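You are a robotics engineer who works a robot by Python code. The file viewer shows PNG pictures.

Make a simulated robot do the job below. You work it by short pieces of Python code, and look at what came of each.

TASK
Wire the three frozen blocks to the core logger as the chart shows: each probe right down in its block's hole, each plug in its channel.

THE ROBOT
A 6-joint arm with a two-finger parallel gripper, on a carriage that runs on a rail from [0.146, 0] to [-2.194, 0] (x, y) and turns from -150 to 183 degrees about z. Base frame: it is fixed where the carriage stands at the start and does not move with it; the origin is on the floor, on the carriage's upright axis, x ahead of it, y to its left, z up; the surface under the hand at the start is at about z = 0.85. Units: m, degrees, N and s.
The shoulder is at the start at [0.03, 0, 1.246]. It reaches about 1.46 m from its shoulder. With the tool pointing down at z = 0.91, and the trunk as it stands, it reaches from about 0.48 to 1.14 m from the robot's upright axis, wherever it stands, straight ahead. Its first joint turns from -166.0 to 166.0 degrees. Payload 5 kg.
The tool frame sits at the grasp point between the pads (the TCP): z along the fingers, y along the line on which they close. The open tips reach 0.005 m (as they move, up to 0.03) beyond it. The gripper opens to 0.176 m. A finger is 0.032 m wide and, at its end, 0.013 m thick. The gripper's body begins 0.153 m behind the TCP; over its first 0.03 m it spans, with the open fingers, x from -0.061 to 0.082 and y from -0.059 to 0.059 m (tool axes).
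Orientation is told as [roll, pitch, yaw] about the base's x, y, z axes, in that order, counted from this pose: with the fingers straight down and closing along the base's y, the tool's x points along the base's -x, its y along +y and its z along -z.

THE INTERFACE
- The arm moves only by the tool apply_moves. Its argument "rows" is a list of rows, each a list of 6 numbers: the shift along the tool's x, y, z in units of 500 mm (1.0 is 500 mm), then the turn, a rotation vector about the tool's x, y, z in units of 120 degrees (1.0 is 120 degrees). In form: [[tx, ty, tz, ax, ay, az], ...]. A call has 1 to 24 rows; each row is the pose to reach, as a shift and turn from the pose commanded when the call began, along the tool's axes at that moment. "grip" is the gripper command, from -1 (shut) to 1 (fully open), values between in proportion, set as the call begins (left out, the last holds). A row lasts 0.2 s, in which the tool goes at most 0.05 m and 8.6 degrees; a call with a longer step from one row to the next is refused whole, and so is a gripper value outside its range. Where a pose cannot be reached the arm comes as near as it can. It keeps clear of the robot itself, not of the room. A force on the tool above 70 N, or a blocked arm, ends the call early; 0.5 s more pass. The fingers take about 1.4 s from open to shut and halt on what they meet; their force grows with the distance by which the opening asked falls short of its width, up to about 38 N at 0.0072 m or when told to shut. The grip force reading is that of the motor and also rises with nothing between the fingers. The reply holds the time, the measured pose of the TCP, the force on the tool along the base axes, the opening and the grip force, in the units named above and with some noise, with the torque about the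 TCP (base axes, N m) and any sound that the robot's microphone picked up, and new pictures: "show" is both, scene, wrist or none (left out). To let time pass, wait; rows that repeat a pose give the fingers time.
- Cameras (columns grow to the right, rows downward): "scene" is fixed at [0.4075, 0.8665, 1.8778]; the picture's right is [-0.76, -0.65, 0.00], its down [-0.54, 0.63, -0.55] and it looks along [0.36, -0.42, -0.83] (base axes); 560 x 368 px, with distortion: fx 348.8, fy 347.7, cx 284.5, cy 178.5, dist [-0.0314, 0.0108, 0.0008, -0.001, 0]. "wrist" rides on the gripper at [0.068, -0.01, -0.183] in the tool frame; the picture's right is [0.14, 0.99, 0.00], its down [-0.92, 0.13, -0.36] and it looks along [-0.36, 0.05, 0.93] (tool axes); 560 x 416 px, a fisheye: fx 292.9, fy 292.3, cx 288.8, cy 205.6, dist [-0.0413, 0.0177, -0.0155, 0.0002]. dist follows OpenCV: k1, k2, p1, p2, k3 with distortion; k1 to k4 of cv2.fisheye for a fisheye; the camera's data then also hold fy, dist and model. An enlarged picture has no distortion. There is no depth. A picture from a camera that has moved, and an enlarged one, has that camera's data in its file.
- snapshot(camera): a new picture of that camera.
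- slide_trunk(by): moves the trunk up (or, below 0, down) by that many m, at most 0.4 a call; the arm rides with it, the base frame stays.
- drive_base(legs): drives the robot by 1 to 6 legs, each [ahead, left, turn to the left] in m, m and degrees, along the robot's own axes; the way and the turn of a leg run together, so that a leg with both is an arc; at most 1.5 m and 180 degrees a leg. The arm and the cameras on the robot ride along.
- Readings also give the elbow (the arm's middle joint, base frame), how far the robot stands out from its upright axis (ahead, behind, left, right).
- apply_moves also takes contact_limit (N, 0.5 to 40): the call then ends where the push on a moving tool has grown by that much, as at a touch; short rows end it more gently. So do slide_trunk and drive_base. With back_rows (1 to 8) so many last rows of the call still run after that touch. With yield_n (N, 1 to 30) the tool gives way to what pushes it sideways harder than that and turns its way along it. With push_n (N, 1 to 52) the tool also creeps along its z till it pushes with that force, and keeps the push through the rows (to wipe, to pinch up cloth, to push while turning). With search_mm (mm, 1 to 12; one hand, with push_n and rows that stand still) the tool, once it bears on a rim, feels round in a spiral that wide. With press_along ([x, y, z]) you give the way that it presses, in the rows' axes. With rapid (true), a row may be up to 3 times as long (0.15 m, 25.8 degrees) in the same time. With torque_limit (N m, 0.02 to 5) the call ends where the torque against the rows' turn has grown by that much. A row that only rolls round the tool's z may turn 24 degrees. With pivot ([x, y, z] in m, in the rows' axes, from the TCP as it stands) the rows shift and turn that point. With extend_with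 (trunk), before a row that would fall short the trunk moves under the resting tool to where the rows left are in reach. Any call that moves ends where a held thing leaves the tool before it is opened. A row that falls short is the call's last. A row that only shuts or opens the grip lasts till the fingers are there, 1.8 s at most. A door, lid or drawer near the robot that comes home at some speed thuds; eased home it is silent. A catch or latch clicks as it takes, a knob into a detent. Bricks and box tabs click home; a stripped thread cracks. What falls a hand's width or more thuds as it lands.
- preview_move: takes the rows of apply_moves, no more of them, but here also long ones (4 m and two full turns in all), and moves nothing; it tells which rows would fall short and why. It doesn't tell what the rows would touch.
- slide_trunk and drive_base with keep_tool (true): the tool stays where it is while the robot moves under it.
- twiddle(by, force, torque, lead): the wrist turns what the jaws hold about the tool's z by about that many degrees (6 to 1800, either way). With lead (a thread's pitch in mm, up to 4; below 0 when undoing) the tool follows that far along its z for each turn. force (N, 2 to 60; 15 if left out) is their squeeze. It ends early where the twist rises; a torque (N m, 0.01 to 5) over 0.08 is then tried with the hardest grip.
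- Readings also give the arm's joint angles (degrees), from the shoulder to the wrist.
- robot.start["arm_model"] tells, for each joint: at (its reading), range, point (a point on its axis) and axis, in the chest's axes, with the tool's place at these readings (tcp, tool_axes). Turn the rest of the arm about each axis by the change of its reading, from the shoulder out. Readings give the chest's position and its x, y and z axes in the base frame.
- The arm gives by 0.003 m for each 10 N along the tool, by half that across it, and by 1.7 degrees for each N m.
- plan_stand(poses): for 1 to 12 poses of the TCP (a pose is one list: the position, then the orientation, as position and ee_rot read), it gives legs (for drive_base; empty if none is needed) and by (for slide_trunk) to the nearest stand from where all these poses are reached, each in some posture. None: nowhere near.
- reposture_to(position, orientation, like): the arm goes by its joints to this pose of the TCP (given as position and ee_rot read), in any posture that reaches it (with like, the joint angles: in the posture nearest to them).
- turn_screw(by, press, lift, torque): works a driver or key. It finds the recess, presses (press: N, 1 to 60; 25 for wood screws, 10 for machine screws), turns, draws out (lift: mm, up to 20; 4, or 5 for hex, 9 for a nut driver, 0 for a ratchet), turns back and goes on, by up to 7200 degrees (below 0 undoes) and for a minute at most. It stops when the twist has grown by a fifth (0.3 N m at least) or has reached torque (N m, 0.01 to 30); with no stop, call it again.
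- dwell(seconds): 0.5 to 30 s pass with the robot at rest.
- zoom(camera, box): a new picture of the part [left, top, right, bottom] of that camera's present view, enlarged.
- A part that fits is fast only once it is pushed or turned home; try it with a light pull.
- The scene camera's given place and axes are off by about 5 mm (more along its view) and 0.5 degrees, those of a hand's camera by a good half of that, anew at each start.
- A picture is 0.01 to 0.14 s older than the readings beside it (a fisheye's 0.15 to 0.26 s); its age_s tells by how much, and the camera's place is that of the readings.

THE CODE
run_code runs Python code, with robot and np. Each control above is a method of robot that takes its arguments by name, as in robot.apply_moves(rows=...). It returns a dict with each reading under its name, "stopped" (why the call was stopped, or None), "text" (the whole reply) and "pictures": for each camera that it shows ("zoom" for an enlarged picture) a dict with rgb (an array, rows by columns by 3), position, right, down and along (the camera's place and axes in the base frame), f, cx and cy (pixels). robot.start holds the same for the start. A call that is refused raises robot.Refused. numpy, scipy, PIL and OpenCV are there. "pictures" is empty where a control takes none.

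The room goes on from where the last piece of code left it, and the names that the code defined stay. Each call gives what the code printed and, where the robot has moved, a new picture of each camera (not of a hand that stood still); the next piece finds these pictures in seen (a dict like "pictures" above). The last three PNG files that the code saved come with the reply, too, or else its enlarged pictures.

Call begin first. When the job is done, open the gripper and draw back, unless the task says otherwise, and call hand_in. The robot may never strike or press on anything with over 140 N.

Request:
begin()

```text
The code runs in /workdir/runs/start0.
t: 0.0
position: [0.6706, -0.1309, 1.2045]
ee_rot: [0.0, 0.1, 0.1]
contact_force: [0.1, 0.1, 1.6]
wrist_torque: [0.02, 0.06, 0.01]
finger_gap: 0.176
grasp_force: 0.0
joint angles: [11.5, 22.0, 0.0, 112.0, 0.0, 46.0, -11.5]
elbow: [0.3083, -0.0573, 1.8313]
trunk travel left (down, up): [-0.213, 0.137]
robot x, y, heading: [-0.0002, -0.001, 0.0]
stands out: [0.736, 2.424, 0.342, 0.25]
chest position: [0.0003, 0.001, 1.247]
chest axes: [[1.0, 0.0, 0.0], [0.0, 1.0, 0.0], [0.0, 0.0, 1.0]]
at 0 s; pictures: scene, wrist
```

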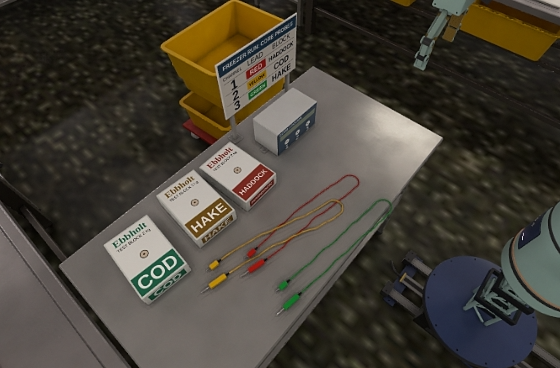

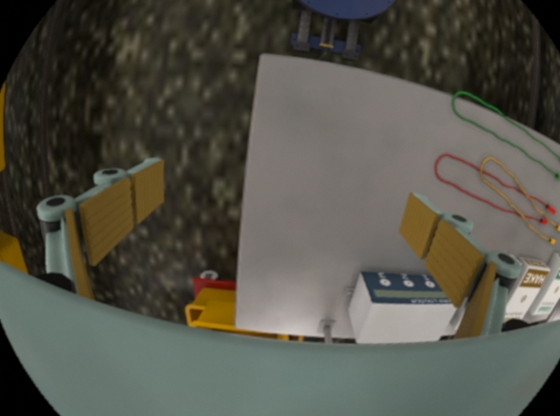

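```python
print(robot.start.keys())
for k,v in robot.start.items():
    if k!='pictures': print(k, v)
for k,v in robot.start['pictures'].items():
    print(k, {a:b for a,b in v.items() if a!='rgb'})
from PIL import Image
def save(pic,name):
    Image.fromarray(pic['rgb']).save(name)
z1=robot.zoom(camera='scene', box=[205,5,325,120])
z2=robot.zoom(camera='scene', box=[240,80,330,160])
z3=robot.zoom(camera='scene', box=[190,230,320,330])
print({a:b for a,b in z3['pictures']['zoom'].items() if a!='rgb'}, z3['pictures']['zoom']['rgb'].shape)
```

```text
dict_keys(['stopped', 'text', 't', 'position', 'ee_rot', 'contact_force', 'wrist_torque', 'finger_gap', 'grasp_force', 'joint angles', 'elbow', 'trunk travel left (down, up)', 'robot x, y, heading', 'stands out', 'chest position', 'chest axes', 'pictures', 'arm_model'])
stopped None
text t: 0.0
position: [0.6706, -0.1309, 1.2045]
ee_rot: [0.0, 0.1, 0.1]
contact_force: [0.1, 0.1, 1.6]
wrist_torque: [0.02, 0.06, 0.01]
finger_gap: 0.176
grasp_force: 0.0
joint angles: [11.5, 22.0, 0.0, 112.0, 0.0, 46.0, -11.5]
elbow: [0.3083, -0.0573, 1.8313]
trunk travel left (down, up): [-0.213, 0.137]
robot x, y, heading: [-0.0002, -0.001, 0.0]
stands out: [0.736, 2.424, 0.342, 0.25]
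chest position: [0.0003, 0.001, 1.247]
chest axes: [[1.0, 0.0, 0.0], [0.0, 1.0, 0.0], [0.0, 0.0, 1.0]]
t 0.0
position [0.6706, -0.1309, 1.2045]
ee_rot [0.0, 0.1, 0.1]
contact_force [0.1, 0.1, 1.6]
wrist_torque [0.02, 0.06, 0.01]
finger_gap 0.176
grasp_force 0.0
joint angles [11.5, 22.0, 0.0, 112.0, 0.0, 46.0, -11.5]
elbow [0.3083, -0.0573, 1.8313]
trunk travel left (down, up) [-0.213, 0.137]
robot x, y, heading [-0.0002, -0.001, 0.0]
stands out [0.736, 2.424, 0.342, 0.25]
chest position [0.0003, 0.001, 1.247]
chest axes [[1.0, 0.0, 0.0], [0.0, 1.0, 0.0], [0.0, 0.0, 1.0]]
arm_model {'at': [11.5, 22.0, 0.0, 111.99, 0.0, 46.01, -11.5], 'range': [[-164.0, 164.0], [-84.0, 118.0], [0.0, 0.0], [2.0, 147.0], [-164.0, 164.0], [-115.0, 115.0], [-172.0, 172.0]], 'point': [[0.03, 0.0, -0.178], [0.03, 0.0, 0.0], [0.1015, -0.0146, 0.1807], [0.3093, -0.0568, 0.5855], [0.4461, -0.0846, 0.5133], [0.6716, -0.1305, 0.2911], [0.6716, -0.1305, 0.2211]], 'axis': [[0.0, 0.0, -1.0], [0.1993, 0.9799, 0.0], [0.0, 0.0, 0.0], [0.1993, 0.9799, 0.0], [0.7051, -0.1434, -0.6945], [0.1993, 0.9799, 0.0], [0.0, 0.0, -1.0]], 'slides': [False, False, False, False, False, False, False], 'tcp': [0.6716, -0.1305, -0.0419], 'tool_axes': [[-1.0, -0.0001, 0.0], [-0.0001, 1.0, 0.0], [0.0, 0.0, -1.0]]}
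scene {'position': array([0.4075, 0.8665, 1.8778]), 'right': array([-0.7594, -0.6506,  0.    ]), 'down': array([-0.5415,  0.6321, -0.5543]), 'along': array([ 0.3606, -0.4209, -0.8323]), 'f': 348.8, 'cx': 284.5, 'cy': 178.5, 'fy': 347.7, 'dist': array([-0.0314,  0.0108,  0.0008, -0.001 ,  0.    ]), 'model': 'radial', 'age_s': 0.064}
wrist {'position': array([ 0.6039, -0.1419,  1.3878]), 'right': array([-1.375e-01,  9.905e-01,  3.000e-04]), 'down': array([0.9236, 0.1281, 0.3615]), 'along': array([ 0.358 ,  0.05  , -0.9323]), 'f': 292.9, 'cx': 288.8, 'cy': 205.6, 'fy': 292.3, 'dist': array([-0.0413,  0.0177, -0.0155,  0.0002]), 'model': 'fisheye', 'age_s': 0.223}
{'position': array([0.4075, 0.8665, 1.8778]), 'right': array([-0.7594, -0.6506,  0.    ]), 'down': array([-0.5415,  0.6321, -0.5543]), 'along': array([ 0.3606, -0.4209, -0.8323]), 'f': 1271.5, 'cx': 387.8, 'cy': -188.5, 'age_s': 0.064} (369, 560, 3)
at 0 s; pictures: 002_zoom.png, 003_zoom.png, 004_zoom.png
```

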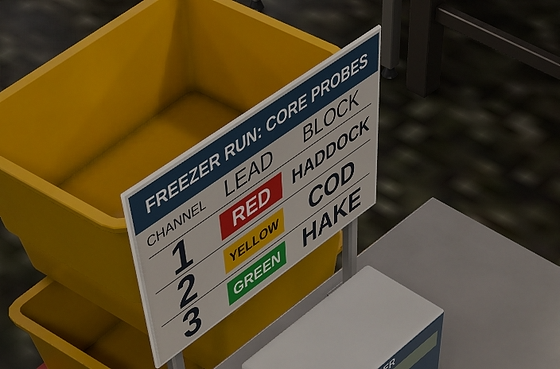

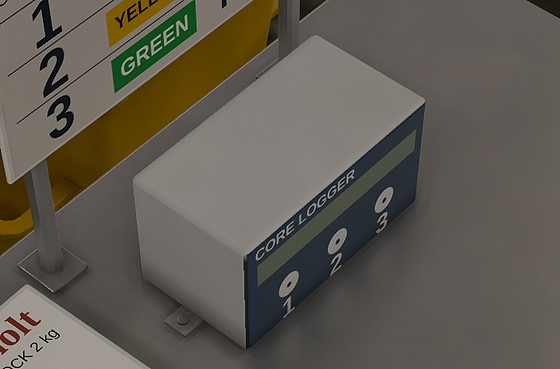

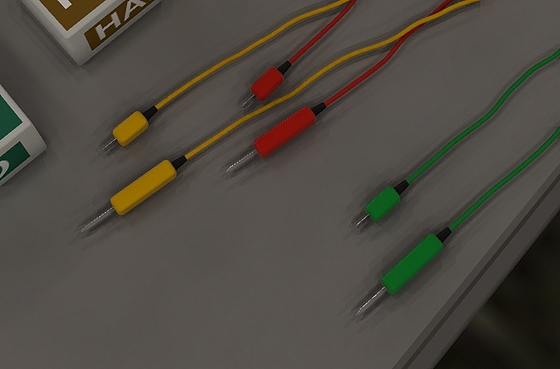

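```python
import cv2, time
from scipy.spatial.transform import Rotation as Rot
np.set_printoptions(precision=4, suppress=True, linewidth=150)
def ray(pic,u,v):
    f=pic['f']; fy=pic.get('fy',f); 
    K=np.array([[f,0,pic['cx']],[0,fy,pic['cy']],[0,0,1.]])
    m=pic.get('model')
    p=np.array([[[u,v]]],float)
    if m=='fisheye':
        x,y=cv2.fisheye.undistortPoints(p,K,np.array(pic['dist'],float))[0,0]
    elif m=='radial':
        x,y=cv2.undistortPoints(p,K,np.array(pic['dist'],float))[0,0]
    else:
        x,y=(u-pic['cx'])/f,(v-pic['cy'])/fy
    d=x*np.array(pic['right'])+y*np.array(pic['down'])+np.array(pic['along'])
    return np.array(pic['position'],float), d/np.linalg.norm(d)
def onz(pic,u,v,z):
    o,d=ray(pic,u,v); return o+d*(z-o[2])/d[2]
def proj(pic,P):
    P=np.atleast_2d(np.array(P,float))-np.array(pic['position'])
    c=np.stack([P@np.array(pic['right']),P@np.array(pic['down']),P@np.array(pic['along'])],1)
    f=pic['f']; fy=pic.get('fy',f)
    K=np.array([[f,0,pic['cx']],[0,fy,pic['cy']],[0,0,1.]])
    m=pic.get('model')
    if m=='fisheye':
        r=cv2.fisheye.projectPoints(c[None],np.zeros(3),np.zeros(3),K,np.array(pic['dist'],float))[0][0]
    elif m=='radial':
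        r=cv2.projectPoints(c,np.zeros(3),np.zeros(3),K,np.array(pic['dist'],float))[0][:,0]
    else:
        r=np.stack([c[:,0]/c[:,2]*f+pic['cx'],c[:,1]/c[:,2]*fy+pic['cy']],1)
    return r if len(r)>1 else r[0]
def tri(obs):
    A=np.zeros((3,3));b=np.zeros(3); rs=[]
    for pic,u,v in obs:
        o,d=ray(pic,u,v); M=np.eye(3)-np.outer(d,d); A+=M; b+=M@o; rs.append((o,M))
    P=np.linalg.solve(A,b)
    return P,[float(np.linalg.norm(M@(P-o))) for o,M in rs]
def Z(cam,box):
    return robot.zoom(camera=cam,box=[int(round(b)) for b in box])['pictures']['zoom']
za=Z('scene',[95,200,205,310]); zb=Z('scene',[150,135,285,255]); zc=Z('scene',[250,160,410,290])
S=robot.start['pictures']['scene']
for n,(u,v,z) in dict(cod=(144,254,.89),hake=(194,200,.89),had=(238,171,.89),yplug=(214,264,.855),yprobe=(217,281,.855),rplug=(252,253,.855),rprobe=(257,266,.855),gplug=(282,285,.855),gprobe=(291,302,.855),ch1=(285,141,.89),ch3=(309,122,.89),c1=(443,139,.85),c2=(313,67,.85),c3=(59,264,.85),rloop=(357,178,.85),gloop=(390,202,.85),yloop=(341,204,.85)).items():
    print(n,onz(S,u,v,z))
```

```text
cod [0.9773 0.846  0.89  ]
hake [1.0052 0.624  0.89  ]
had [0.9777 0.4477 0.89  ]
yplug [0.8097 0.7256 0.855 ]
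yprobe [0.7647 0.7557 0.855 ]
rplug [0.7465 0.6249 0.855 ]
rprobe [0.7064 0.6452 0.855 ]
gplug [0.6113 0.6397 0.855 ]
gprobe [0.5599 0.66   0.855 ]
ch1 [0.9419 0.2398 0.89  ]
ch3 [0.9337 0.1084 0.89  ]
c1 [ 0.5075 -0.1916  0.85  ]
c2 [ 1.1505 -0.1992  0.85  ]
c3 [1.1728 1.0371 0.85  ]
rloop [0.6587 0.1776 0.85  ]
gloop [0.5178 0.1864 0.85  ]
yloop [0.6402 0.3013 0.85  ]
at 0 s; pictures: 005_zoom.png, 006_zoom.png, 007_zoom.png
```

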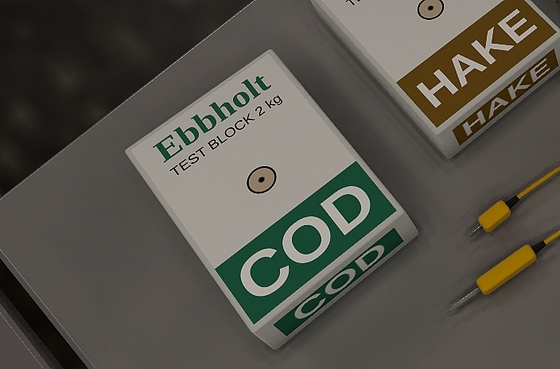

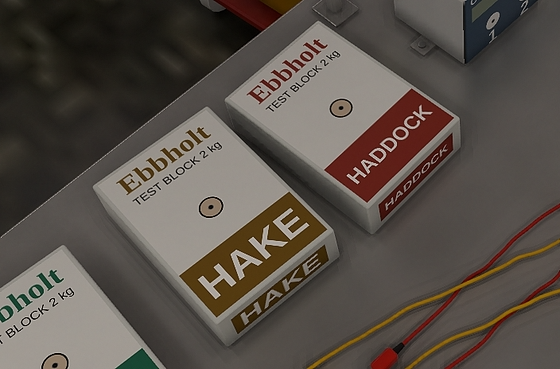

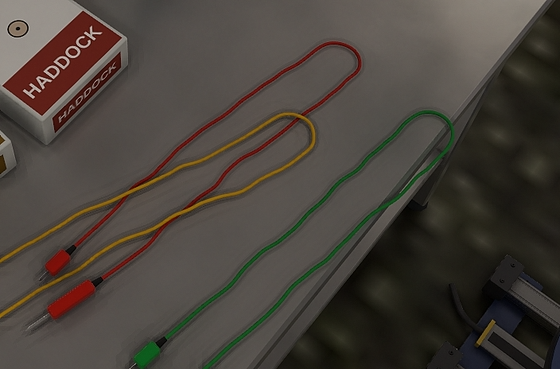

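```python
R0=np.diag([-1.,1,-1])
def e2R(e): return Rot.from_euler('xyz',e,degrees=True).as_matrix()@R0
def R2e(R): return Rot.from_matrix(R@R0.T).as_euler('xyz',degrees=True)
last=robot.start
def upd(r):
    global last
    last=r; return r
def pose(r=None):
    r=r or last
    return np.array(r['position'],float), e2R(r['ee_rot'])
def brief(r=None):
    r=r or last
    print('t',r['t'],'pos',r['position'],'rot',r['ee_rot'],'F',r['contact_force'],'T',r['wrist_torque'],'gap',r['finger_gap'],'gf',r['grasp_force'],'J',r['joint angles'],'stopped',r['stopped'])
    extra=[l for l in r['text'].split('\n') if not any(l.startswith(k) for k in ['t:','position','ee_rot','contact_force','wrist_torque','finger_gap','grasp_force','joint angles','elbow','trunk travel','robot x','stands out','chest'])]
    if extra: print('   ',extra)
def rows_to(wps,p0,Ra,step=0.04,astep=7.5):
    # wps: list of (p,R); returns list of absolute poses
    out=[];p,R=p0,Ra
    for q,Q in wps:
        q=np.array(q,float)
        rv=Rot.from_matrix(R.T@Q).as_rotvec()
        n=int(max(1,np.ceil(np.linalg.norm(q-p)/step),np.ceil(np.degrees(np.linalg.norm(rv))/astep)))
        for i in range(1,n+1):
            s=i/n
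            out.append((p+(q-p)*s,R@Rot.from_rotvec(rv*s).as_matrix()))
        p,R=q,Q
    return out
def rel(poses,p0,Ra):
    return [list(map(float,np.r_[Ra.T@(p-p0)/0.5, np.degrees(Rot.from_matrix(Ra.T@R).as_rotvec())/120])) for p,R in poses]
def path(wps,step=0.04,astep=7.5,quiet=False,**kw):
    p0,Ra=pose()
    P=rows_to(wps,p0,Ra,step,astep)
    while P:
        # chunk so that the turn stays under 150 deg
        n=0
        while n<min(24,len(P)) and np.degrees(Rot.from_matrix(Ra.T@P[n][1]).magnitude())<150: n+=1
        ch,P=P[:n],P[n:]
        r=upd(robot.apply_moves(rows=rel(ch,p0,Ra),**kw))
        if r['stopped']: break
        p0,Ra=ch[-1]
        pm,Rm=pose()
        if np.linalg.norm(pm-p0)>0.01:
            print('OFF by',pm-p0); break
    if not quiet or r['stopped']: brief(r)
    return r
def move(p,R=None,**kw):
    if R is None: R=pose()[1]
    return path([(p,R)],**kw)
def prev(wps):
    p0,Ra=pose()
    r=robot.preview_move(rows=rel([(np.array(p,float),R) for p,R in wps],p0,Ra))
    print(r['text'])
    return r
def grip(gap,n=1):
    g=float(np.clip(gap/0.176*2-1,-1,1))
    return upd(robot.apply_moves(rows=[[0]*6]*n,grip=g))
def snap(cam='wrist'):
    return robot.snapshot(camera=cam)['pictures'][cam]
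def wait(s=0.5):
    return upd(robot.dwell(seconds=s))
prev([([0.66,0.3,1.2],e2R([0,0,0])),([0.70,0.68,1.08],e2R([0,0,0]))])
path([([0.66,0.3,1.2],e2R([0,0,0])),([0.70,0.68,1.08],e2R([0,0,0]))])
wait(); brief()
```

```text
every row is in reach
t 5.0 pos [0.7009, 0.6813, 1.0801] rot [-0.3, 0.1, 0.0] F [0.2, -0.2, -1.4] T [-0.01, 0.03, 0.02] gap 0.176 gf 0.1 J [-45.5, 50.9, 0.0, 70.6, -0.2, 58.7, 45.6] stopped None
    ["joints allow a turn about the tool's z of: [120.0, -210.0]"]
t 5.6 pos [0.7014, 0.6801, 1.0794] rot [0.1, 0.0, 0.0] F [0.5, -0.3, 0.6] T [0.03, 0.0, 0.02] gap 0.176 gf 0.0 J [-45.4, 50.8, 0.0, 70.9, 0.0, 58.3, 45.4] stopped None
    ['mean force: [-0.17, -0.2, -0.44]']
at 6 s; pictures: scene, wrist
```

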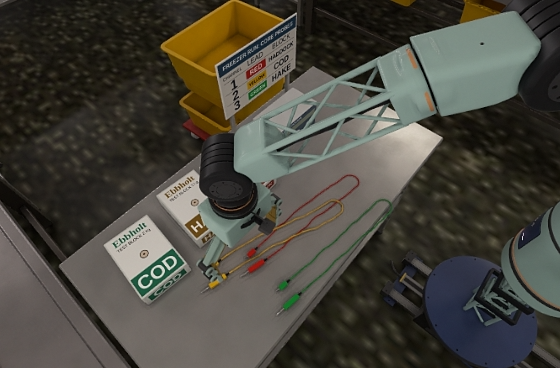

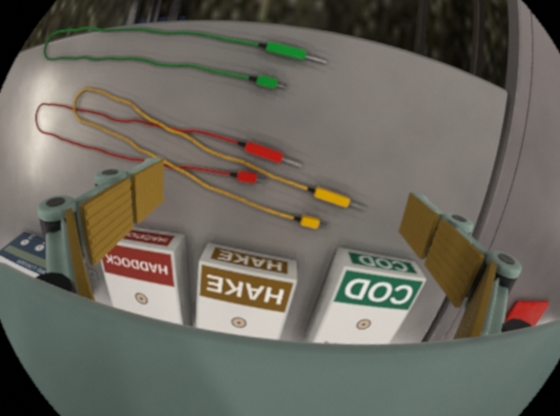

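```python
W=snap()
def ZP(P,w=94,cam='wrist',pic=None):
    pic=pic or snap(cam)
    u,v=proj(pic,P); H,Wd=pic['rgb'].shape[:2]; h=w*H/Wd
    l=np.clip(u-w/2,0,Wd-w); t=np.clip(v-h/2,0,H-h)
    return Z(cam,[l,t,l+w,t+h])
a=Z('wrist',[280,165,380,240]); b=Z('wrist',[220,125,320,200]); c=Z('wrist',[315,290,410,360])
print({k:v for k,v in a.items() if k!='rgb'}, a['rgb'].shape)
print({k:v for k,v in W.items() if k!='rgb'})
```

```text
{'position': array([0.6338, 0.6705, 1.264 ]), 'right': array([-0.1364,  0.9907,  0.0012]), 'down': array([0.9235, 0.1267, 0.362 ]), 'along': array([ 0.3585,  0.0504, -0.9322]), 'f': 1571.6, 'cx': 47.7, 'cy': 297.2, 'age_s': 0.219} (560, 560, 3)
{'position': array([0.6338, 0.6705, 1.264 ]), 'right': array([-0.1364,  0.9907,  0.0012]), 'down': array([0.9235, 0.1267, 0.362 ]), 'along': array([ 0.3585,  0.0504, -0.9322]), 'f': 292.9, 'cx': 288.8, 'cy': 205.6, 'fy': 292.3, 'dist': array([-0.0413,  0.0177, -0.0155,  0.0002]), 'model': 'fisheye', 'age_s': 0.219}
at 6 s; pictures: 013_zoom.png, 014_zoom.png, 015_zoom.png
```

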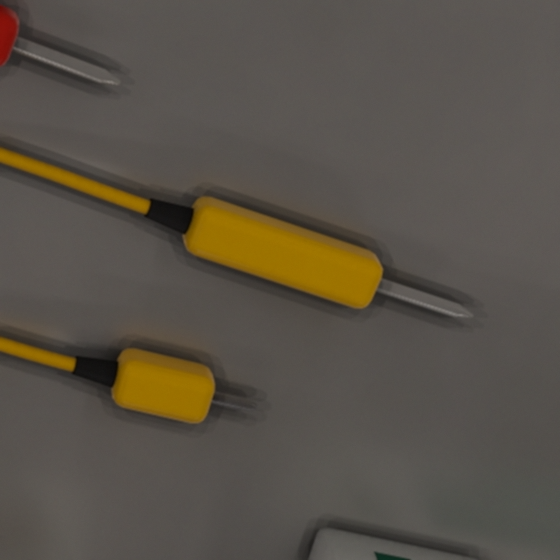

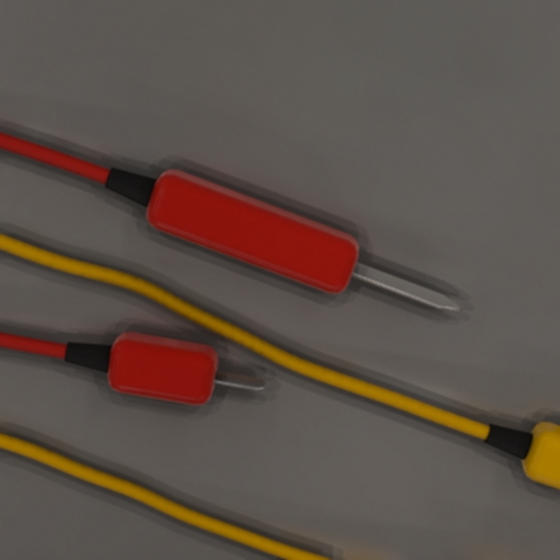

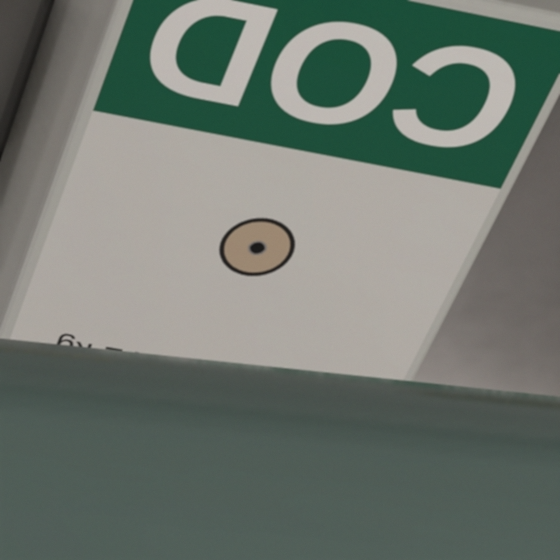

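```python
from scipy import ndimage as ndi
def find_dot(z,uv=None,maxd=120):
    g=z['rgb'].astype(float).mean(2); g=ndi.gaussian_filter(g,1.0)
    uv=np.array(uv if uv is not None else (280,280))
    best=None
    bg=np.percentile(g[max(0,int(uv[1])-80):int(uv[1])+80,max(0,int(uv[0])-80):int(uv[0])+80],75)
    m=g<bg*0.5
    lab,n=ndi.label(m)
    for i,s in enumerate(ndi.find_objects(lab)):
        mm=lab[s]==i+1; A=mm.sum()
        if A<25 or A>2500: continue
        ys,xs=np.nonzero(mm); ys=ys+s[0].start; xs=xs+s[1].start
        C=np.cov(xs,ys); ev=np.linalg.eigvalsh(C)
        fill=A/(4*np.pi*np.sqrt(ev[0]*ev[1]))
        if fill<0.93 or ev[1]/ev[0]>6: continue
        c=np.array([xs.mean(),ys.mean()]); d=np.linalg.norm(c-uv)
        if d<maxd and (best is None or d<best[0]): best=(d,c,A,np.sqrt(ev)*4)
    return best
H0=dict(cod=np.array([0.977,0.846,0.90]),hake=np.array([1.005,0.624,0.90]),had=np.array([0.978,0.448,0.90]))
d=find_dot(c); print(d)
print(tri([(c,*d[1]),(za,262,180)]))
obsH=[]
def vis(pic,P):
    u,v=proj(pic,P)
    return 70<u<500 and 45<v<315
def collect(H,obs,tag):
    wait(0.5); pic=snap()
    for n,P in H.items():
        if not vis(pic,P): continue
        z=ZP(P,pic=pic); uv=proj(z,P); d=find_dot(z,uv)
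        if d is not None:
            obs.append((n,z,d[1],tag)); print(tag,n,d[1].round(1),(d[1]-uv).round(1),d[3].round(1))
        else: print(tag,n,'none')
H0['cod']=tri([(c,*d[1]),(za,262,180)])[0]
H0['hake']=onz(zb,210,207,H0['cod'][2]); H0['had']=onz(zb,341,108,H0['cod'][2]); print(H0)
views=[([0.90,0.62,1.08],[0,0,0]),([0.88,0.62,1.08],[0,-20,45]),([0.92,0.62,1.08],[0,-10,90]),([0.88,0.66,1.08],[0,-20,-45]),([0.92,0.7,1.08],[0,-10,-90])]
prev([(p,e2R(e)) for p,e in views])
```

```text
(np.float64(39.93677517834476), array([256.8271, 247.4737]), np.int64(133), array([11.4402, 14.936 ]))
(array([0.9639, 0.8452, 0.9148]), [0.0014630482658609786, 0.0014630482658607154])
{'cod': array([0.9639, 0.8452, 0.9148]), 'hake': array([0.9826, 0.635 , 0.9148]), 'had': array([0.9681, 0.4571, 0.9148])}
would fall short: row 5 (row 5: the arm is stretched; short by 0.035 m and 28.0 degrees; no clear posture reaches the last pose from here; it does with the tool turned by [21.0, -21.0, 4.0] degrees about the base axes; with extend_with the robot looks for a place from which the rows are in reach)
at 6 s; pictures: scene, wrist
```

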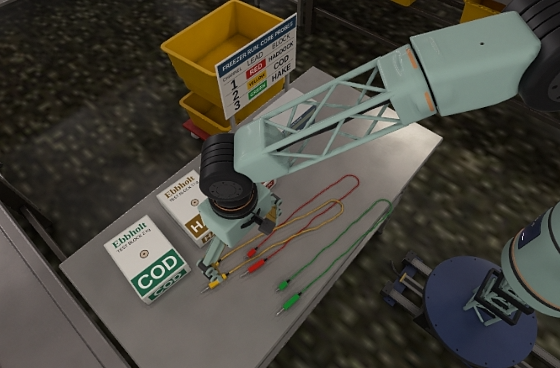

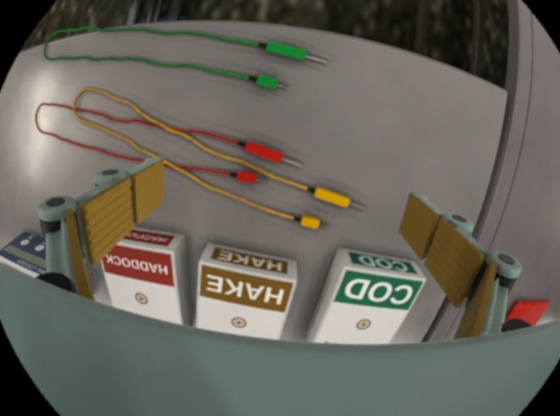

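```python
r=upd(robot.drive_base(legs=[[0.12,0,0]])); print(r['text'])
prev([(p,e2R(e)) for p,e in views])
```

```text
t: 7.0
position: [0.8186, 0.6814, 1.08]
ee_rot: [0.1, 0.1, 0.0]
contact_force: [0.3, 0.4, -0.1]
wrist_torque: [-0.05, 0.03, 0.0]
finger_gap: 0.176
grasp_force: 0.1
joint angles: [-45.4, 50.8, 0.0, 70.9, 0.0, 58.3, 45.4]
elbow: [0.5226, 0.3802, 1.6224]
trunk travel left (down, up): [-0.213, 0.137]
robot x, y, heading: [0.1142, 0.0009, -0.1]
stands out: [0.771, 2.542, 0.8, 0.247]
chest position: [0.1181, 0.0004, 1.2461]
chest axes: [[1.0, -0.0001, -0.0001], [0.0001, 1.0, -0.0001], [0.0001, 0.0001, 1.0]]
every row is in reach
at 7 s; pictures: scene, wrist
```

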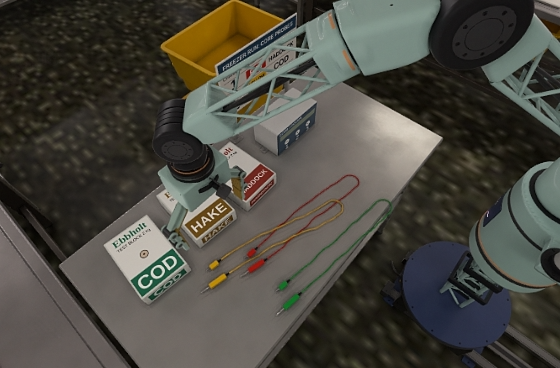

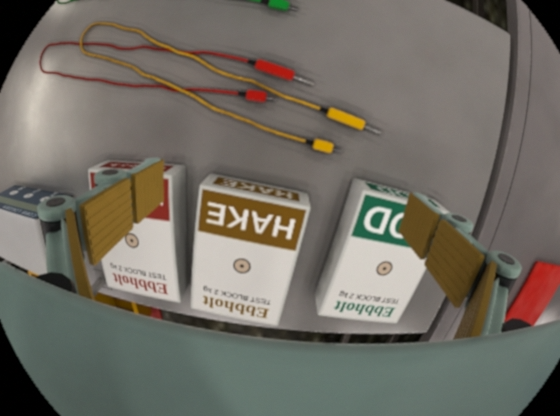

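```python
collect(H0,obsH,'v0')
for i,(p,e) in enumerate(views):
    r=move(p,e2R(e),quiet=True)
    collect(H0,obsH,f'v{i+1}')
for n in H0:
    o=[(z,*uv) for m,z,uv,t in obsH if m==n]
    if len(o)>1: print(n,tri(o))
brief()
```

```text
v0 cod [247.1 265.7] [-7.9  5. ] [14.4 17.6]
v0 hake [298.  283.4] [ 1.2 15.6] [16.6 20. ]
v0 had [331.4 282.4] [11.5 21. ] [11.7 15.3]
v1 cod none
v1 hake [278.1 299.4] [ 1.5 23. ] [20.  22.7]
v1 had none
v2 cod [238.8 267. ] [-25.8   0.2] [11.5 17.3]
v2 hake [266.1 301.8] [-25.9  13.1] [17.7 22.4]
v2 had [325.1 360.2] [-8.7 31.8] [14.3 21.6]
v3 cod [259.  260.7] [-33.5  -5.9] [13.5 17.3]
v3 hake [243.4 297.1] [-52.8  -1.7] [21.6 24.1]
v4 cod [223.7 323.3] [5.4 0.4] [12.4 19.6]
v4 hake [293.5 283.7] [25.2 -2.4] [17.5 22.1]
v4 had [330.7 270.3] [36.8 -2.1] [12.2 17.9]
v5 hake [305.8 256.3] [ 37.4 -27.4] [20.1 22.7]
v5 had [316.1 242.9] [ 40.2 -22.6] [12.8 16.9]
cod (array([0.9731, 0.85  , 0.9056]), [0.0020577109334713154, 0.0017367567197219675, 0.002654982506912873, 0.002273453689248837])
hake (array([0.9931, 0.6371, 0.9059]), [0.002315434515667521, 0.0010030906202394578, 0.0019745508048757895, 0.0031529972955903385, 0.001651095040416127, 0.0021999937160565963])
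had (array([0.9803, 0.4578, 0.9067]), [0.002056123407938569, 0.0019698869056046587, 0.0015665618078462898, 0.0014168413300905027])
t 21.6 pos [0.9212, 0.6998, 1.0784] rot [-0.1, -10.5, -89.9] F [-0.6, -0.3, -0.2] T [0.01, 0.0, 0.05] gap 0.176 gf 0.1 J [-44.6, 66.8, 0.0, 35.3, -7.4, 85.4, 135.6] stopped None
    ['mean force: [-0.09, 0.0, 0.08]']
at 22 s; pictures: scene, wrist, 048_zoom.png, 052_zoom.png, 053_zoom.png
```

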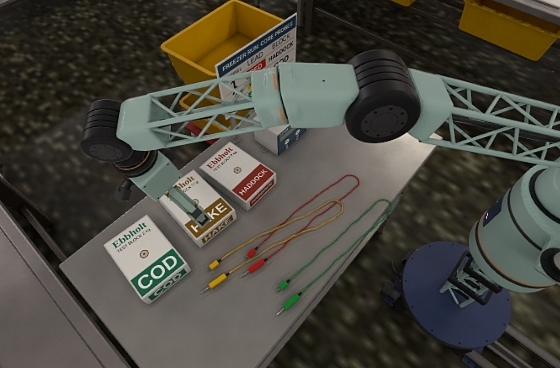

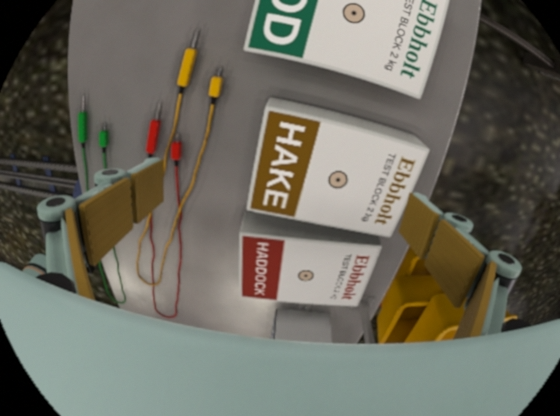

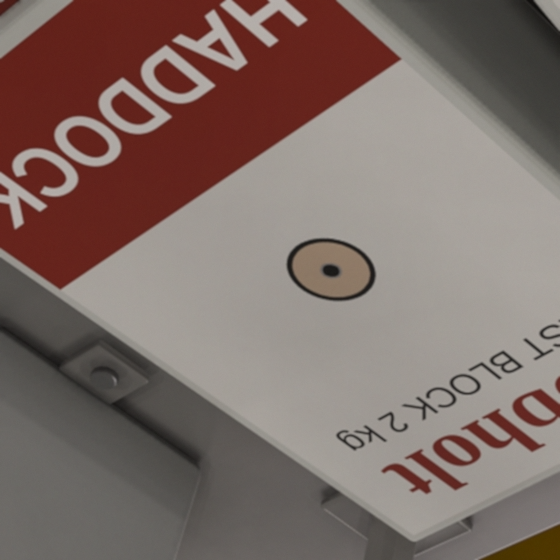

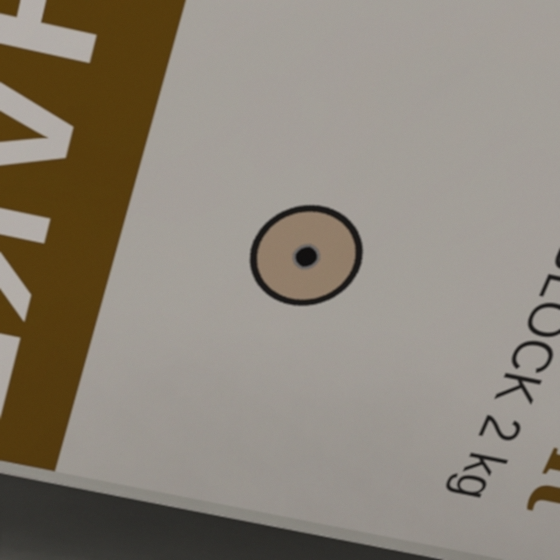

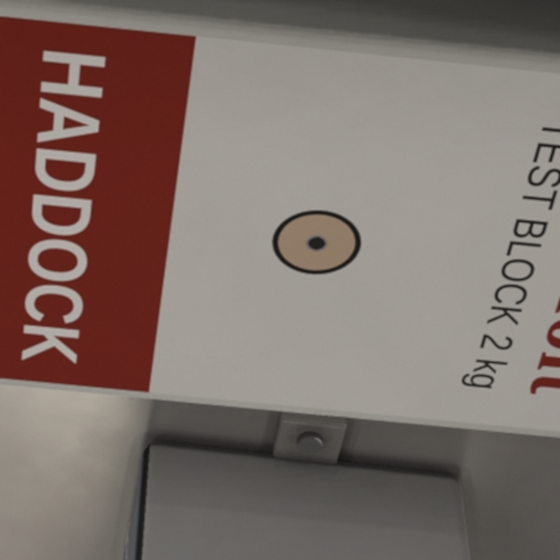

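```python
from scipy.optimize import least_squares
CAL=np.zeros(6)
def corr(pic,cal=None):
    cal=CAL if cal is None else cal
    Rc=np.stack([pic['right'],pic['down'],pic['along']],1).astype(float)
    U,_,Vt=np.linalg.svd(Rc); Rc=U@Vt
    q=dict(pic); q['position']=np.array(pic['position'])+Rc@cal[:3]
    Rn=Rc@Rot.from_rotvec(cal[3:]).as_matrix()
    q['right'],q['down'],q['along']=Rn.T
    return q
def bundle(obs,init):
    names=[n for n in init if sum(o[0]==n for o in obs)>1]
    def res(x):
        cal=x[:6]; out=[]
        for n,z,uv,t in obs:
            if n not in names: continue
            P=x[6+3*names.index(n):][:3]; zc_=corr(z,cal)
            d=np.linalg.norm(P-zc_['position'])
            out+=list((proj(zc_,P)-uv)/z['f']*d/0.0004)
        return np.r_[out,cal[:3]/0.003,cal[3:]/np.radians(0.3)]
    s=least_squares(res,np.r_[np.zeros(6),np.concatenate([init[n] for n in names])],x_scale=1e-3)
    cov=np.linalg.inv(s.jac.T@s.jac); sd=np.sqrt(np.diag(cov))
    print('cal mm',s.x[:3]*1e3,'deg',np.degrees(s.x[3:6]),'sd',sd[:3]*1e3,np.degrees(sd[3:6]))
    print('rms mm',np.sqrt(np.mean(s.fun[:-6]**2))*0.4, 'max',np.abs(s.fun[:-6]).max()*0.4)
    out={n:s.x[6+3*i:][:3] for i,n in enumerate(names)}
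    for i,n in enumerate(names): print(n,out[n],sd[6+3*i:][:3]*1e3)
    return s.x[:6],out
CAL,H1=bundle(obsH,H0)
for uv in [(237,137),(289,84)]: print(onz(S,*uv,0.85))
for uv in [(215,64),(297,13),(226,119)]:
    o,d=ray(S,*uv); print(o+d*(1.1-o[0])/d[0])
```

```text
cal mm [0.3723 3.5828 0.2588] deg [ 0.1798  0.3775 -0.2727] sd [0.7898 0.9279 0.7797] [0.0928 0.111  0.107 ]
rms mm 0.4580472743194104 max 0.9725105473936028
cod [0.9698 0.8497 0.9112] [0.5073 0.9612 1.6152]
hake [0.9923 0.6396 0.911 ] [0.4027 0.2609 1.5848]
had [0.9822 0.4618 0.9099] [0.6855 0.7753 1.5191]
[1.117  0.3194 0.85  ]
[ 1.1594 -0.0413  0.85  ]
[1.1    0.366  1.2282]
[ 1.1    -0.0071  1.2162]
[1.1    0.3659 0.999 ]
at 22 s; pictures: none, as the robot has not moved
```

```python
path([([0.82,0.6,1.12],e2R([0,0,0])),([0.76,0.2,1.10],e2R([0,-15,0])),([0.80,0.17,0.99],e2R([0,-25,0]))])
ps=[]
for i in range(6):
    wait(0.5); w=snap(); ps.append(np.r_[last['position'],last['ee_rot'],w['position'],w['along']])
print(np.array(ps))
z=Z('wrist',[180,110,400,280])
```

```text
t 30.0 pos [0.7995, 0.1698, 0.9879] rot [0.3, -25.2, -0.1] F [-0.5, -0.7, -0.7] T [0.0, -0.03, 0.0] gap 0.176 gf 0.1 J [-18.4, 35.9, 0.0, 134.8, -153.2, 16.5, 171.0] stopped None
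    ["joints allow a turn about the tool's z of: [0.0, -340.0]"]
[[  0.8001   0.1715   0.987    0.4    -25.2     -0.1      0.661    0.1609   1.1236   0.7204   0.0535  -0.6915]
 [  0.8001   0.1715   0.987    0.4    -25.2     -0.1      0.661    0.1609   1.1236   0.7203   0.0533  -0.6916]
 [  0.8002   0.1715   0.987    0.4    -25.2     -0.1      0.661    0.1609   1.1236   0.7203   0.0533  -0.6916]
 [  0.8001   0.1715   0.987    0.4    -25.2     -0.1      0.661    0.1609   1.1236   0.7203   0.0533  -0.6917]
 [  0.8001   0.1715   0.987    0.4    -25.2     -0.1      0.661    0.1609   1.1236   0.7202   0.0533  -0.6917]
 [  0.8001   0.1715   0.987    0.4    -25.2     -0.1      0.661    0.1609   1.1236   0.7202   0.0533  -0.6917]]
at 33 s; pictures: scene, wrist, 069_zoom.png
```

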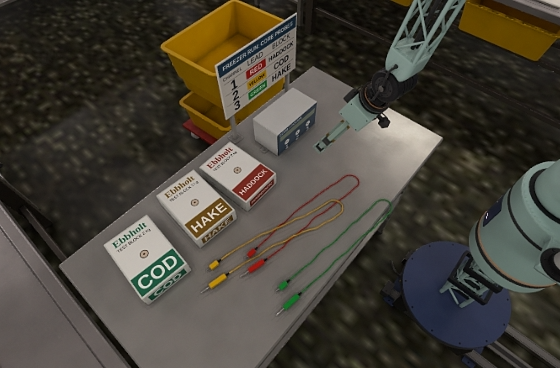

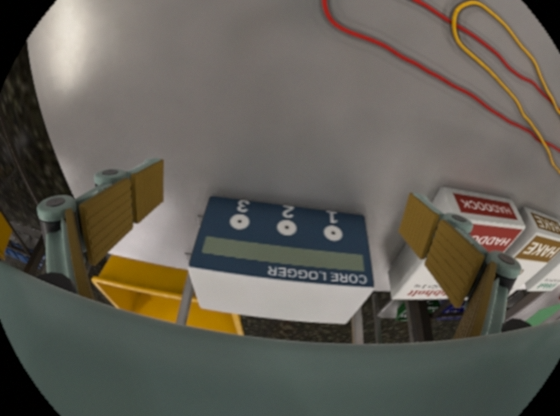

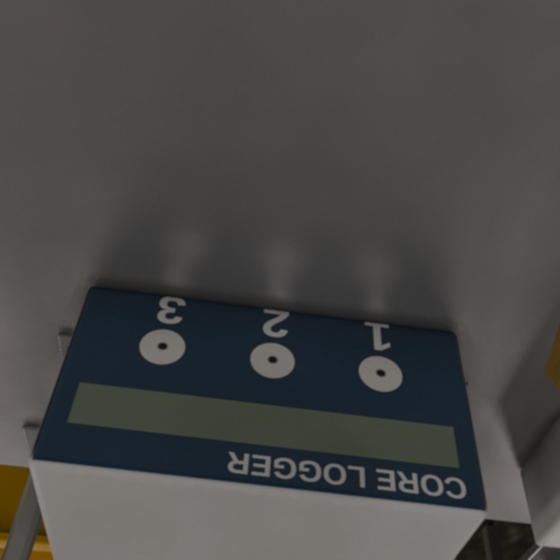

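```python
zl=Z('scene',[240,80,330,160])
C0={}
for n,a_,b_ in [('c1',(380,373),(289,284)),('c2',(272,359),(337,241)),('c3',(162,346),(384,200))]:
    C0[n],e=tri([(corr(z),*a_),(zl,*b_)]); print(n,C0[n],e)
def find_dot2(z,uv,maxd=70):
    # dark dot within a light disc
    g=ndi.gaussian_filter(z['rgb'].astype(float).min(2),1.0)
    uv=np.array(uv); y0,x0=max(0,int(uv[1])-100),max(0,int(uv[0])-100)
    hi=np.percentile(g[y0:y0+200,x0:x0+200],97)
    m=g>hi*0.62; fill=ndi.binary_fill_holes(m); holes=fill&~m
    lab,n=ndi.label(holes); best=None
    for i in range(1,n+1):
        ys,xs=np.nonzero(lab==i)
        if len(xs)<20: continue
        c=np.array([xs.mean(),ys.mean()]); d=np.linalg.norm(c-uv)
        ev=np.linalg.eigvalsh(np.cov(xs,ys))
        if d<maxd and (best is None or d<best[0]): best=(d,c,len(xs),np.sqrt(ev)*4)
    return best
obsC=[]
def collect2(H,obs,tag,fd=find_dot2):
    wait(0.5); pic=snap()
    for n,P in H.items():
        if not vis(pic,P): continue
        z=ZP(P,pic=pic); uv=proj(corr(z),P); d=fd(z,uv)
        if d is not None:
            obs.append((n,z,d[1],tag)); print(tag,n,d[1].round(1),(d[1]-uv).round(1),d[3].round(1))
        else: print(tag,n,'none')
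collect2(C0,obsC,'w0')
move([0.80,0.17,1.06],quiet=True)
r=upd(robot.reposture_to(position=[0.84,0.19,1.06],orientation=[0,-5,0],like=[-15,35,0,110,0,30,15])); brief()
```

```text
c1 [0.9312 0.2418 0.9005] [0.0022930107922022945, 0.0022930107922022732]
c2 [0.9289 0.1843 0.903 ] [0.0017780892865334888, 0.0017780892865335424]
c3 [0.925  0.1284 0.9075] [0.0014398844382606368, 0.0014398844382609438]
w0 c1 [252.6 272.2] [-4.4  8.4] [16.6 22.8]
w0 c2 [262.6 273.3] [-4.   8.2] [17.7 23.4]
w0 c3 [272.2 266.8] [-4.3  4.9] [17.4 23.4]
t 40.3 pos [0.8414, 0.1898, 1.0587] rot [0.0, -5.1, -0.2] F [0.2, 0.8, -0.3] T [0.01, -0.03, 0.02] gap 0.176 gf 0.0 J [-16.0, 33.6, 0.0, 113.7, -3.1, 27.8, 18.9] stopped None
at 40 s; pictures: scene, wrist, 074_zoom.png, 075_zoom.png, 076_zoom.png
```

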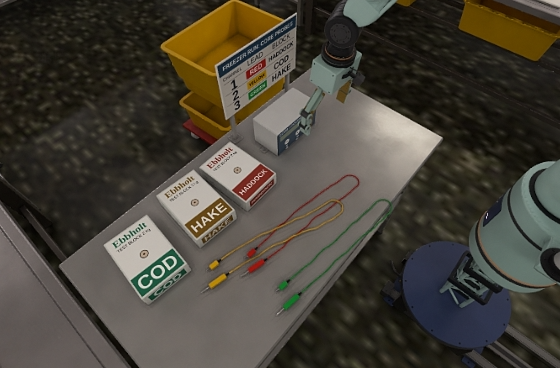

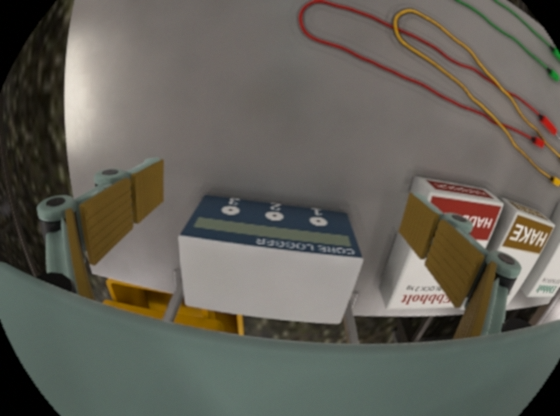

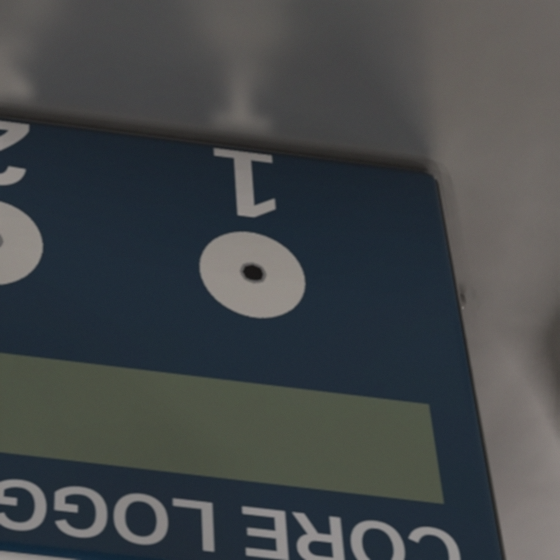

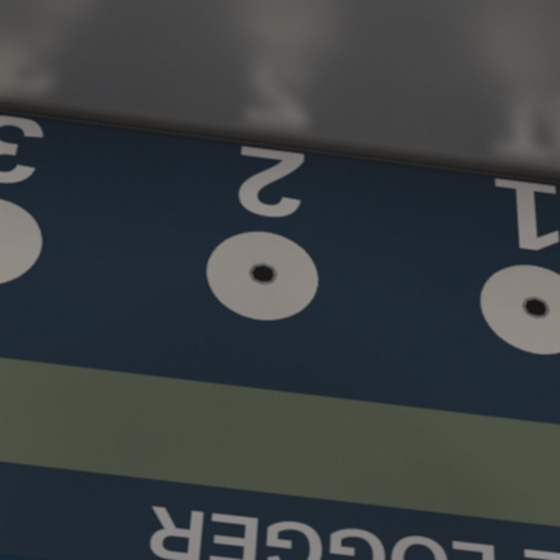

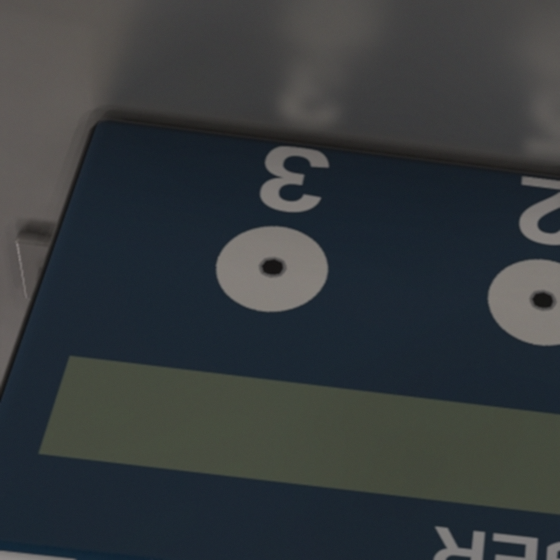

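```python
collect2(C0,obsC,'w1')
vs=[([0.84,0.10,1.00],[0,-8,40]),([0.85,0.27,1.02],[0,-8,-40]),([0.85,0.185,0.93],[0,-5,0])]
prev([(p,e2R(e)) for p,e in vs])
for i,(p,e) in enumerate(vs):
    if i==2: move([0.85,0.185,1.0],e2R(e),quiet=True)
    move(p,e2R(e)); collect2(C0,obsC,f'w{i+2}')
CAL,P1=bundle(obsH+obsC,{**H0,**C0})
```

```text
w1 c1 [253.9 303.4] [-4.  37.3] [ 9.7 21.4]
w1 c2 [264.7 308.6] [-5.4 43.4] [10.2 21.6]
w1 c3 [268.1 317.6] [-8.2 49.8] [10.  21.1]
every row is in reach
t 42.5 pos [0.8374, 0.1004, 1.0043] rot [-0.1, -8.3, 40.4] F [-0.4, -0.3, 1.0] T [-0.05, -0.08, -0.04] gap 0.176 gf 0.3 J [-6.1, 36.4, 0.0, 119.3, 15.0, 18.1, -48.3] stopped None
    ["joints allow a turn about the tool's z of: [220.0, -120.0]"]
w2 c1 [212.1 268.3] [-47.5  11. ] [ 9.3 21.2]
w2 c2 [208.1 271.1] [-60.5  10.4] [10.9 23. ]
w2 c3 none
t 45.6 pos [0.8519, 0.2712, 1.0212] rot [-0.1, -8.0, -40.2] F [0.0, 0.6, -0.4] T [-0.01, -0.02, -0.03] gap 0.176 gf 0.0 J [-24.3, 39.0, 0.0, 108.7, -14.9, 29.8, 77.5] stopped None
    ["joints allow a turn about the tool's z of: [90.0, -250.0]"]
w3 c1 [308.6 298.9] [46.5 31. ] [11.3 23.8]
w3 c2 [323.  293.9] [50.9 31.3] [10.1 22.8]
w3 c3 [340.8 285.2] [57.  30.5] [ 8.3 20.5]
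t 48.7 pos [0.8501, 0.185, 0.9312] rot [-0.3, -4.7, -0.1] F [-0.8, -1.2, 0.9] T [0.02, -0.1, 0.03] gap 0.176 gf 0.0 J [-15.5, 44.0, 0.0, 114.2, -4.9, 17.4, 20.1] stopped None
    ["joints allow a turn about the tool's z of: [150.0, -190.0]"]
w4 c1 [243.2 288.7] [-7.2 41.6] [18.3 30.1]
w4 c2 [265.7 297.1] [-5.4 46.6] [19.4 30.5]
w4 c3 [283.7 293.1] [ 0.2 48.6] [17.8 29.5]
cal mm [-0.4441  2.6453  1.8023] deg [ 0.0674  0.4591 -0.1646] sd [0.5959 0.7592 0.6854] [0.0795 0.088  0.0867]
rms mm 0.4766192700588572 max 1.0159594209177805
cod [0.9697 0.8484 0.9118] [0.4535 0.8161 1.299 ]
hake [0.9919 0.6394 0.9112] [0.3673 0.2242 1.265 ]
had [0.9813 0.4628 0.9105] [0.5808 0.6711 1.2139]
c1 [0.9469 0.2441 0.8906] [0.4143 0.3352 0.9009]
c2 [0.947  0.1842 0.8906] [0.3996 0.2705 0.9067]
c3 [0.9466 0.1246 0.8912] [0.5674 0.344  0.9562]
at 49 s; pictures: scene, wrist, 102_zoom.png, 103_zoom.png, 104_zoom.png
```

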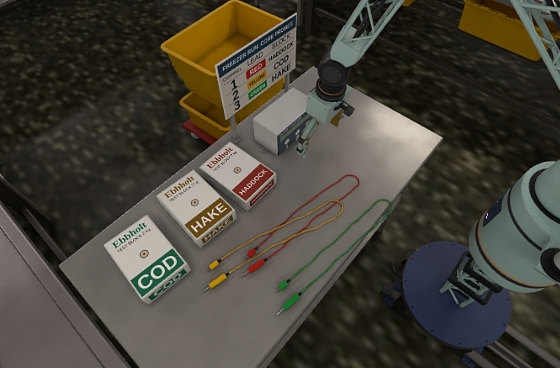

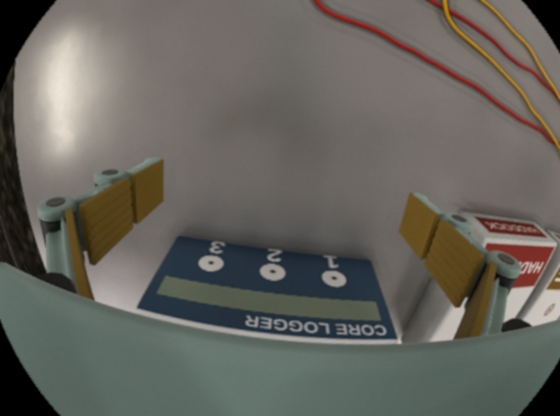

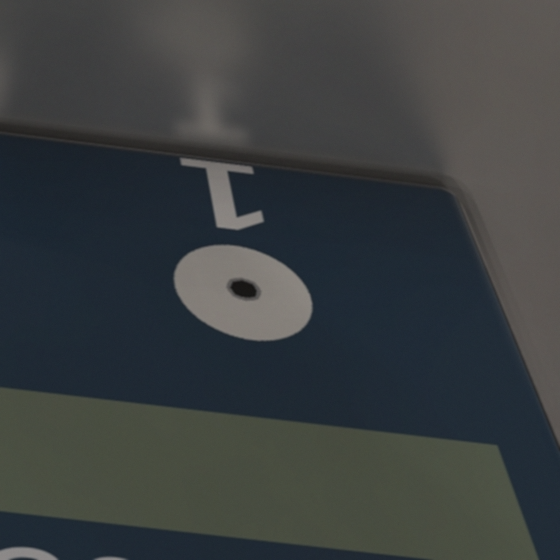

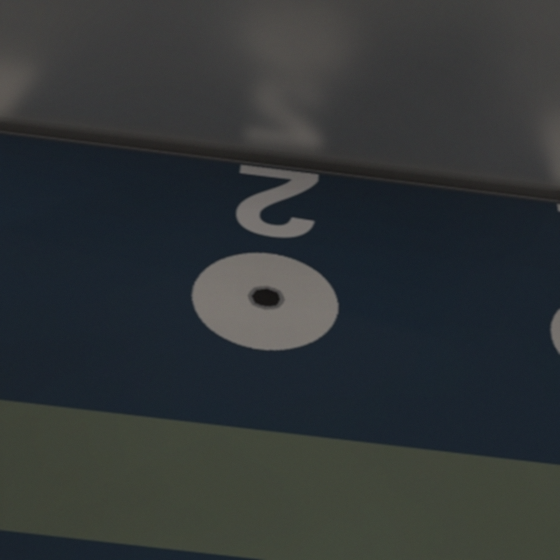

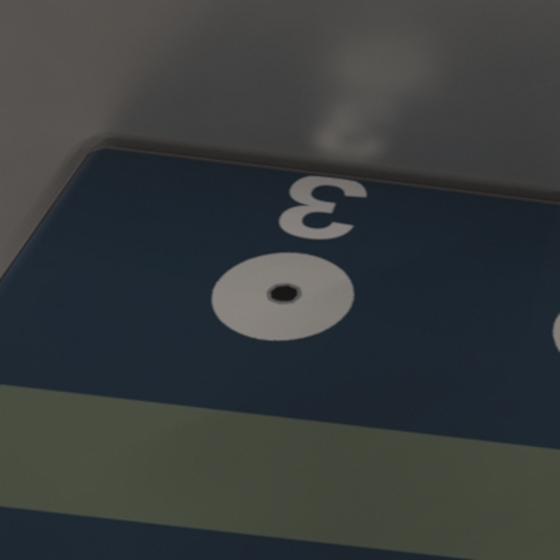

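```python
move([0.82,0.10,0.96],e2R([0,0,0]),quiet=True)
grip(0.016); wait(0.5); brief()
zf=Z('wrist',[200,130,380,310])
move([0.82,0.10,0.895],e2R([0,0,0]))
r=move([0.82,0.10,0.865],step=0.002,contact_limit=3)
wait(0.5); brief()
```

```text
t 52.4 pos [0.8204, 0.098, 0.9594] rot [0.2, 0.1, -0.2] F [0.6, 0.6, 0.0] T [-0.01, 0.02, -0.01] gap 0.0164 gf 0.1 J [-8.1, 40.7, 0.0, 116.9, 0.8, 22.3, 7.5] stopped None
    ['mean force: [-0.15, -0.16, 0.14]']
t 53.3 pos [0.8197, 0.0996, 0.8943] rot [-0.2, 0.0, 0.4] F [0.1, -1.2, 0.3] T [0.06, -0.05, -0.01] gap 0.0164 gf 0.0 J [-8.5, 46.1, 0.0, 117.0, -0.5, 17.0, 8.6] stopped None
    ["joints allow a turn about the tool's z of: [160.0, -180.0]"]
t 56.0 pos [0.82, 0.1017, 0.8768] rot [-0.2, -0.1, 0.4] F [0.1, -0.1, -0.3] T [0.02, 0.0, 0.01] gap 0.0164 gf 0.1 J [-8.6, 47.5, 0.0, 117.0, -0.4, 15.4, 8.7] stopped stopped in row 11: the force on the tool changed by as much as was asked; the commanded pose now lies on the row's line, as far along as the tool got
    ["joints allow a turn about the tool's z of: [160.0, -180.0]", "stopped in row 11: the force on the tool changed by as much as was asked; the commanded pose now lies on the row's line, as far along as the tool got"]
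t 56.5 pos [0.8201, 0.1017, 0.8768] rot [-0.2, -0.1, 0.4] F [-0.4, -0.1, 0.5] T [0.01, 0.03, 0.02] gap 0.0164 gf 0.1 J [-8.7, 47.5, 0.0, 117.0, -0.4, 15.4, 8.7] stopped None
    ['mean force: [0.07, -0.11, 0.42]']
at 57 s; pictures: scene, wrist, 109_zoom.png
```

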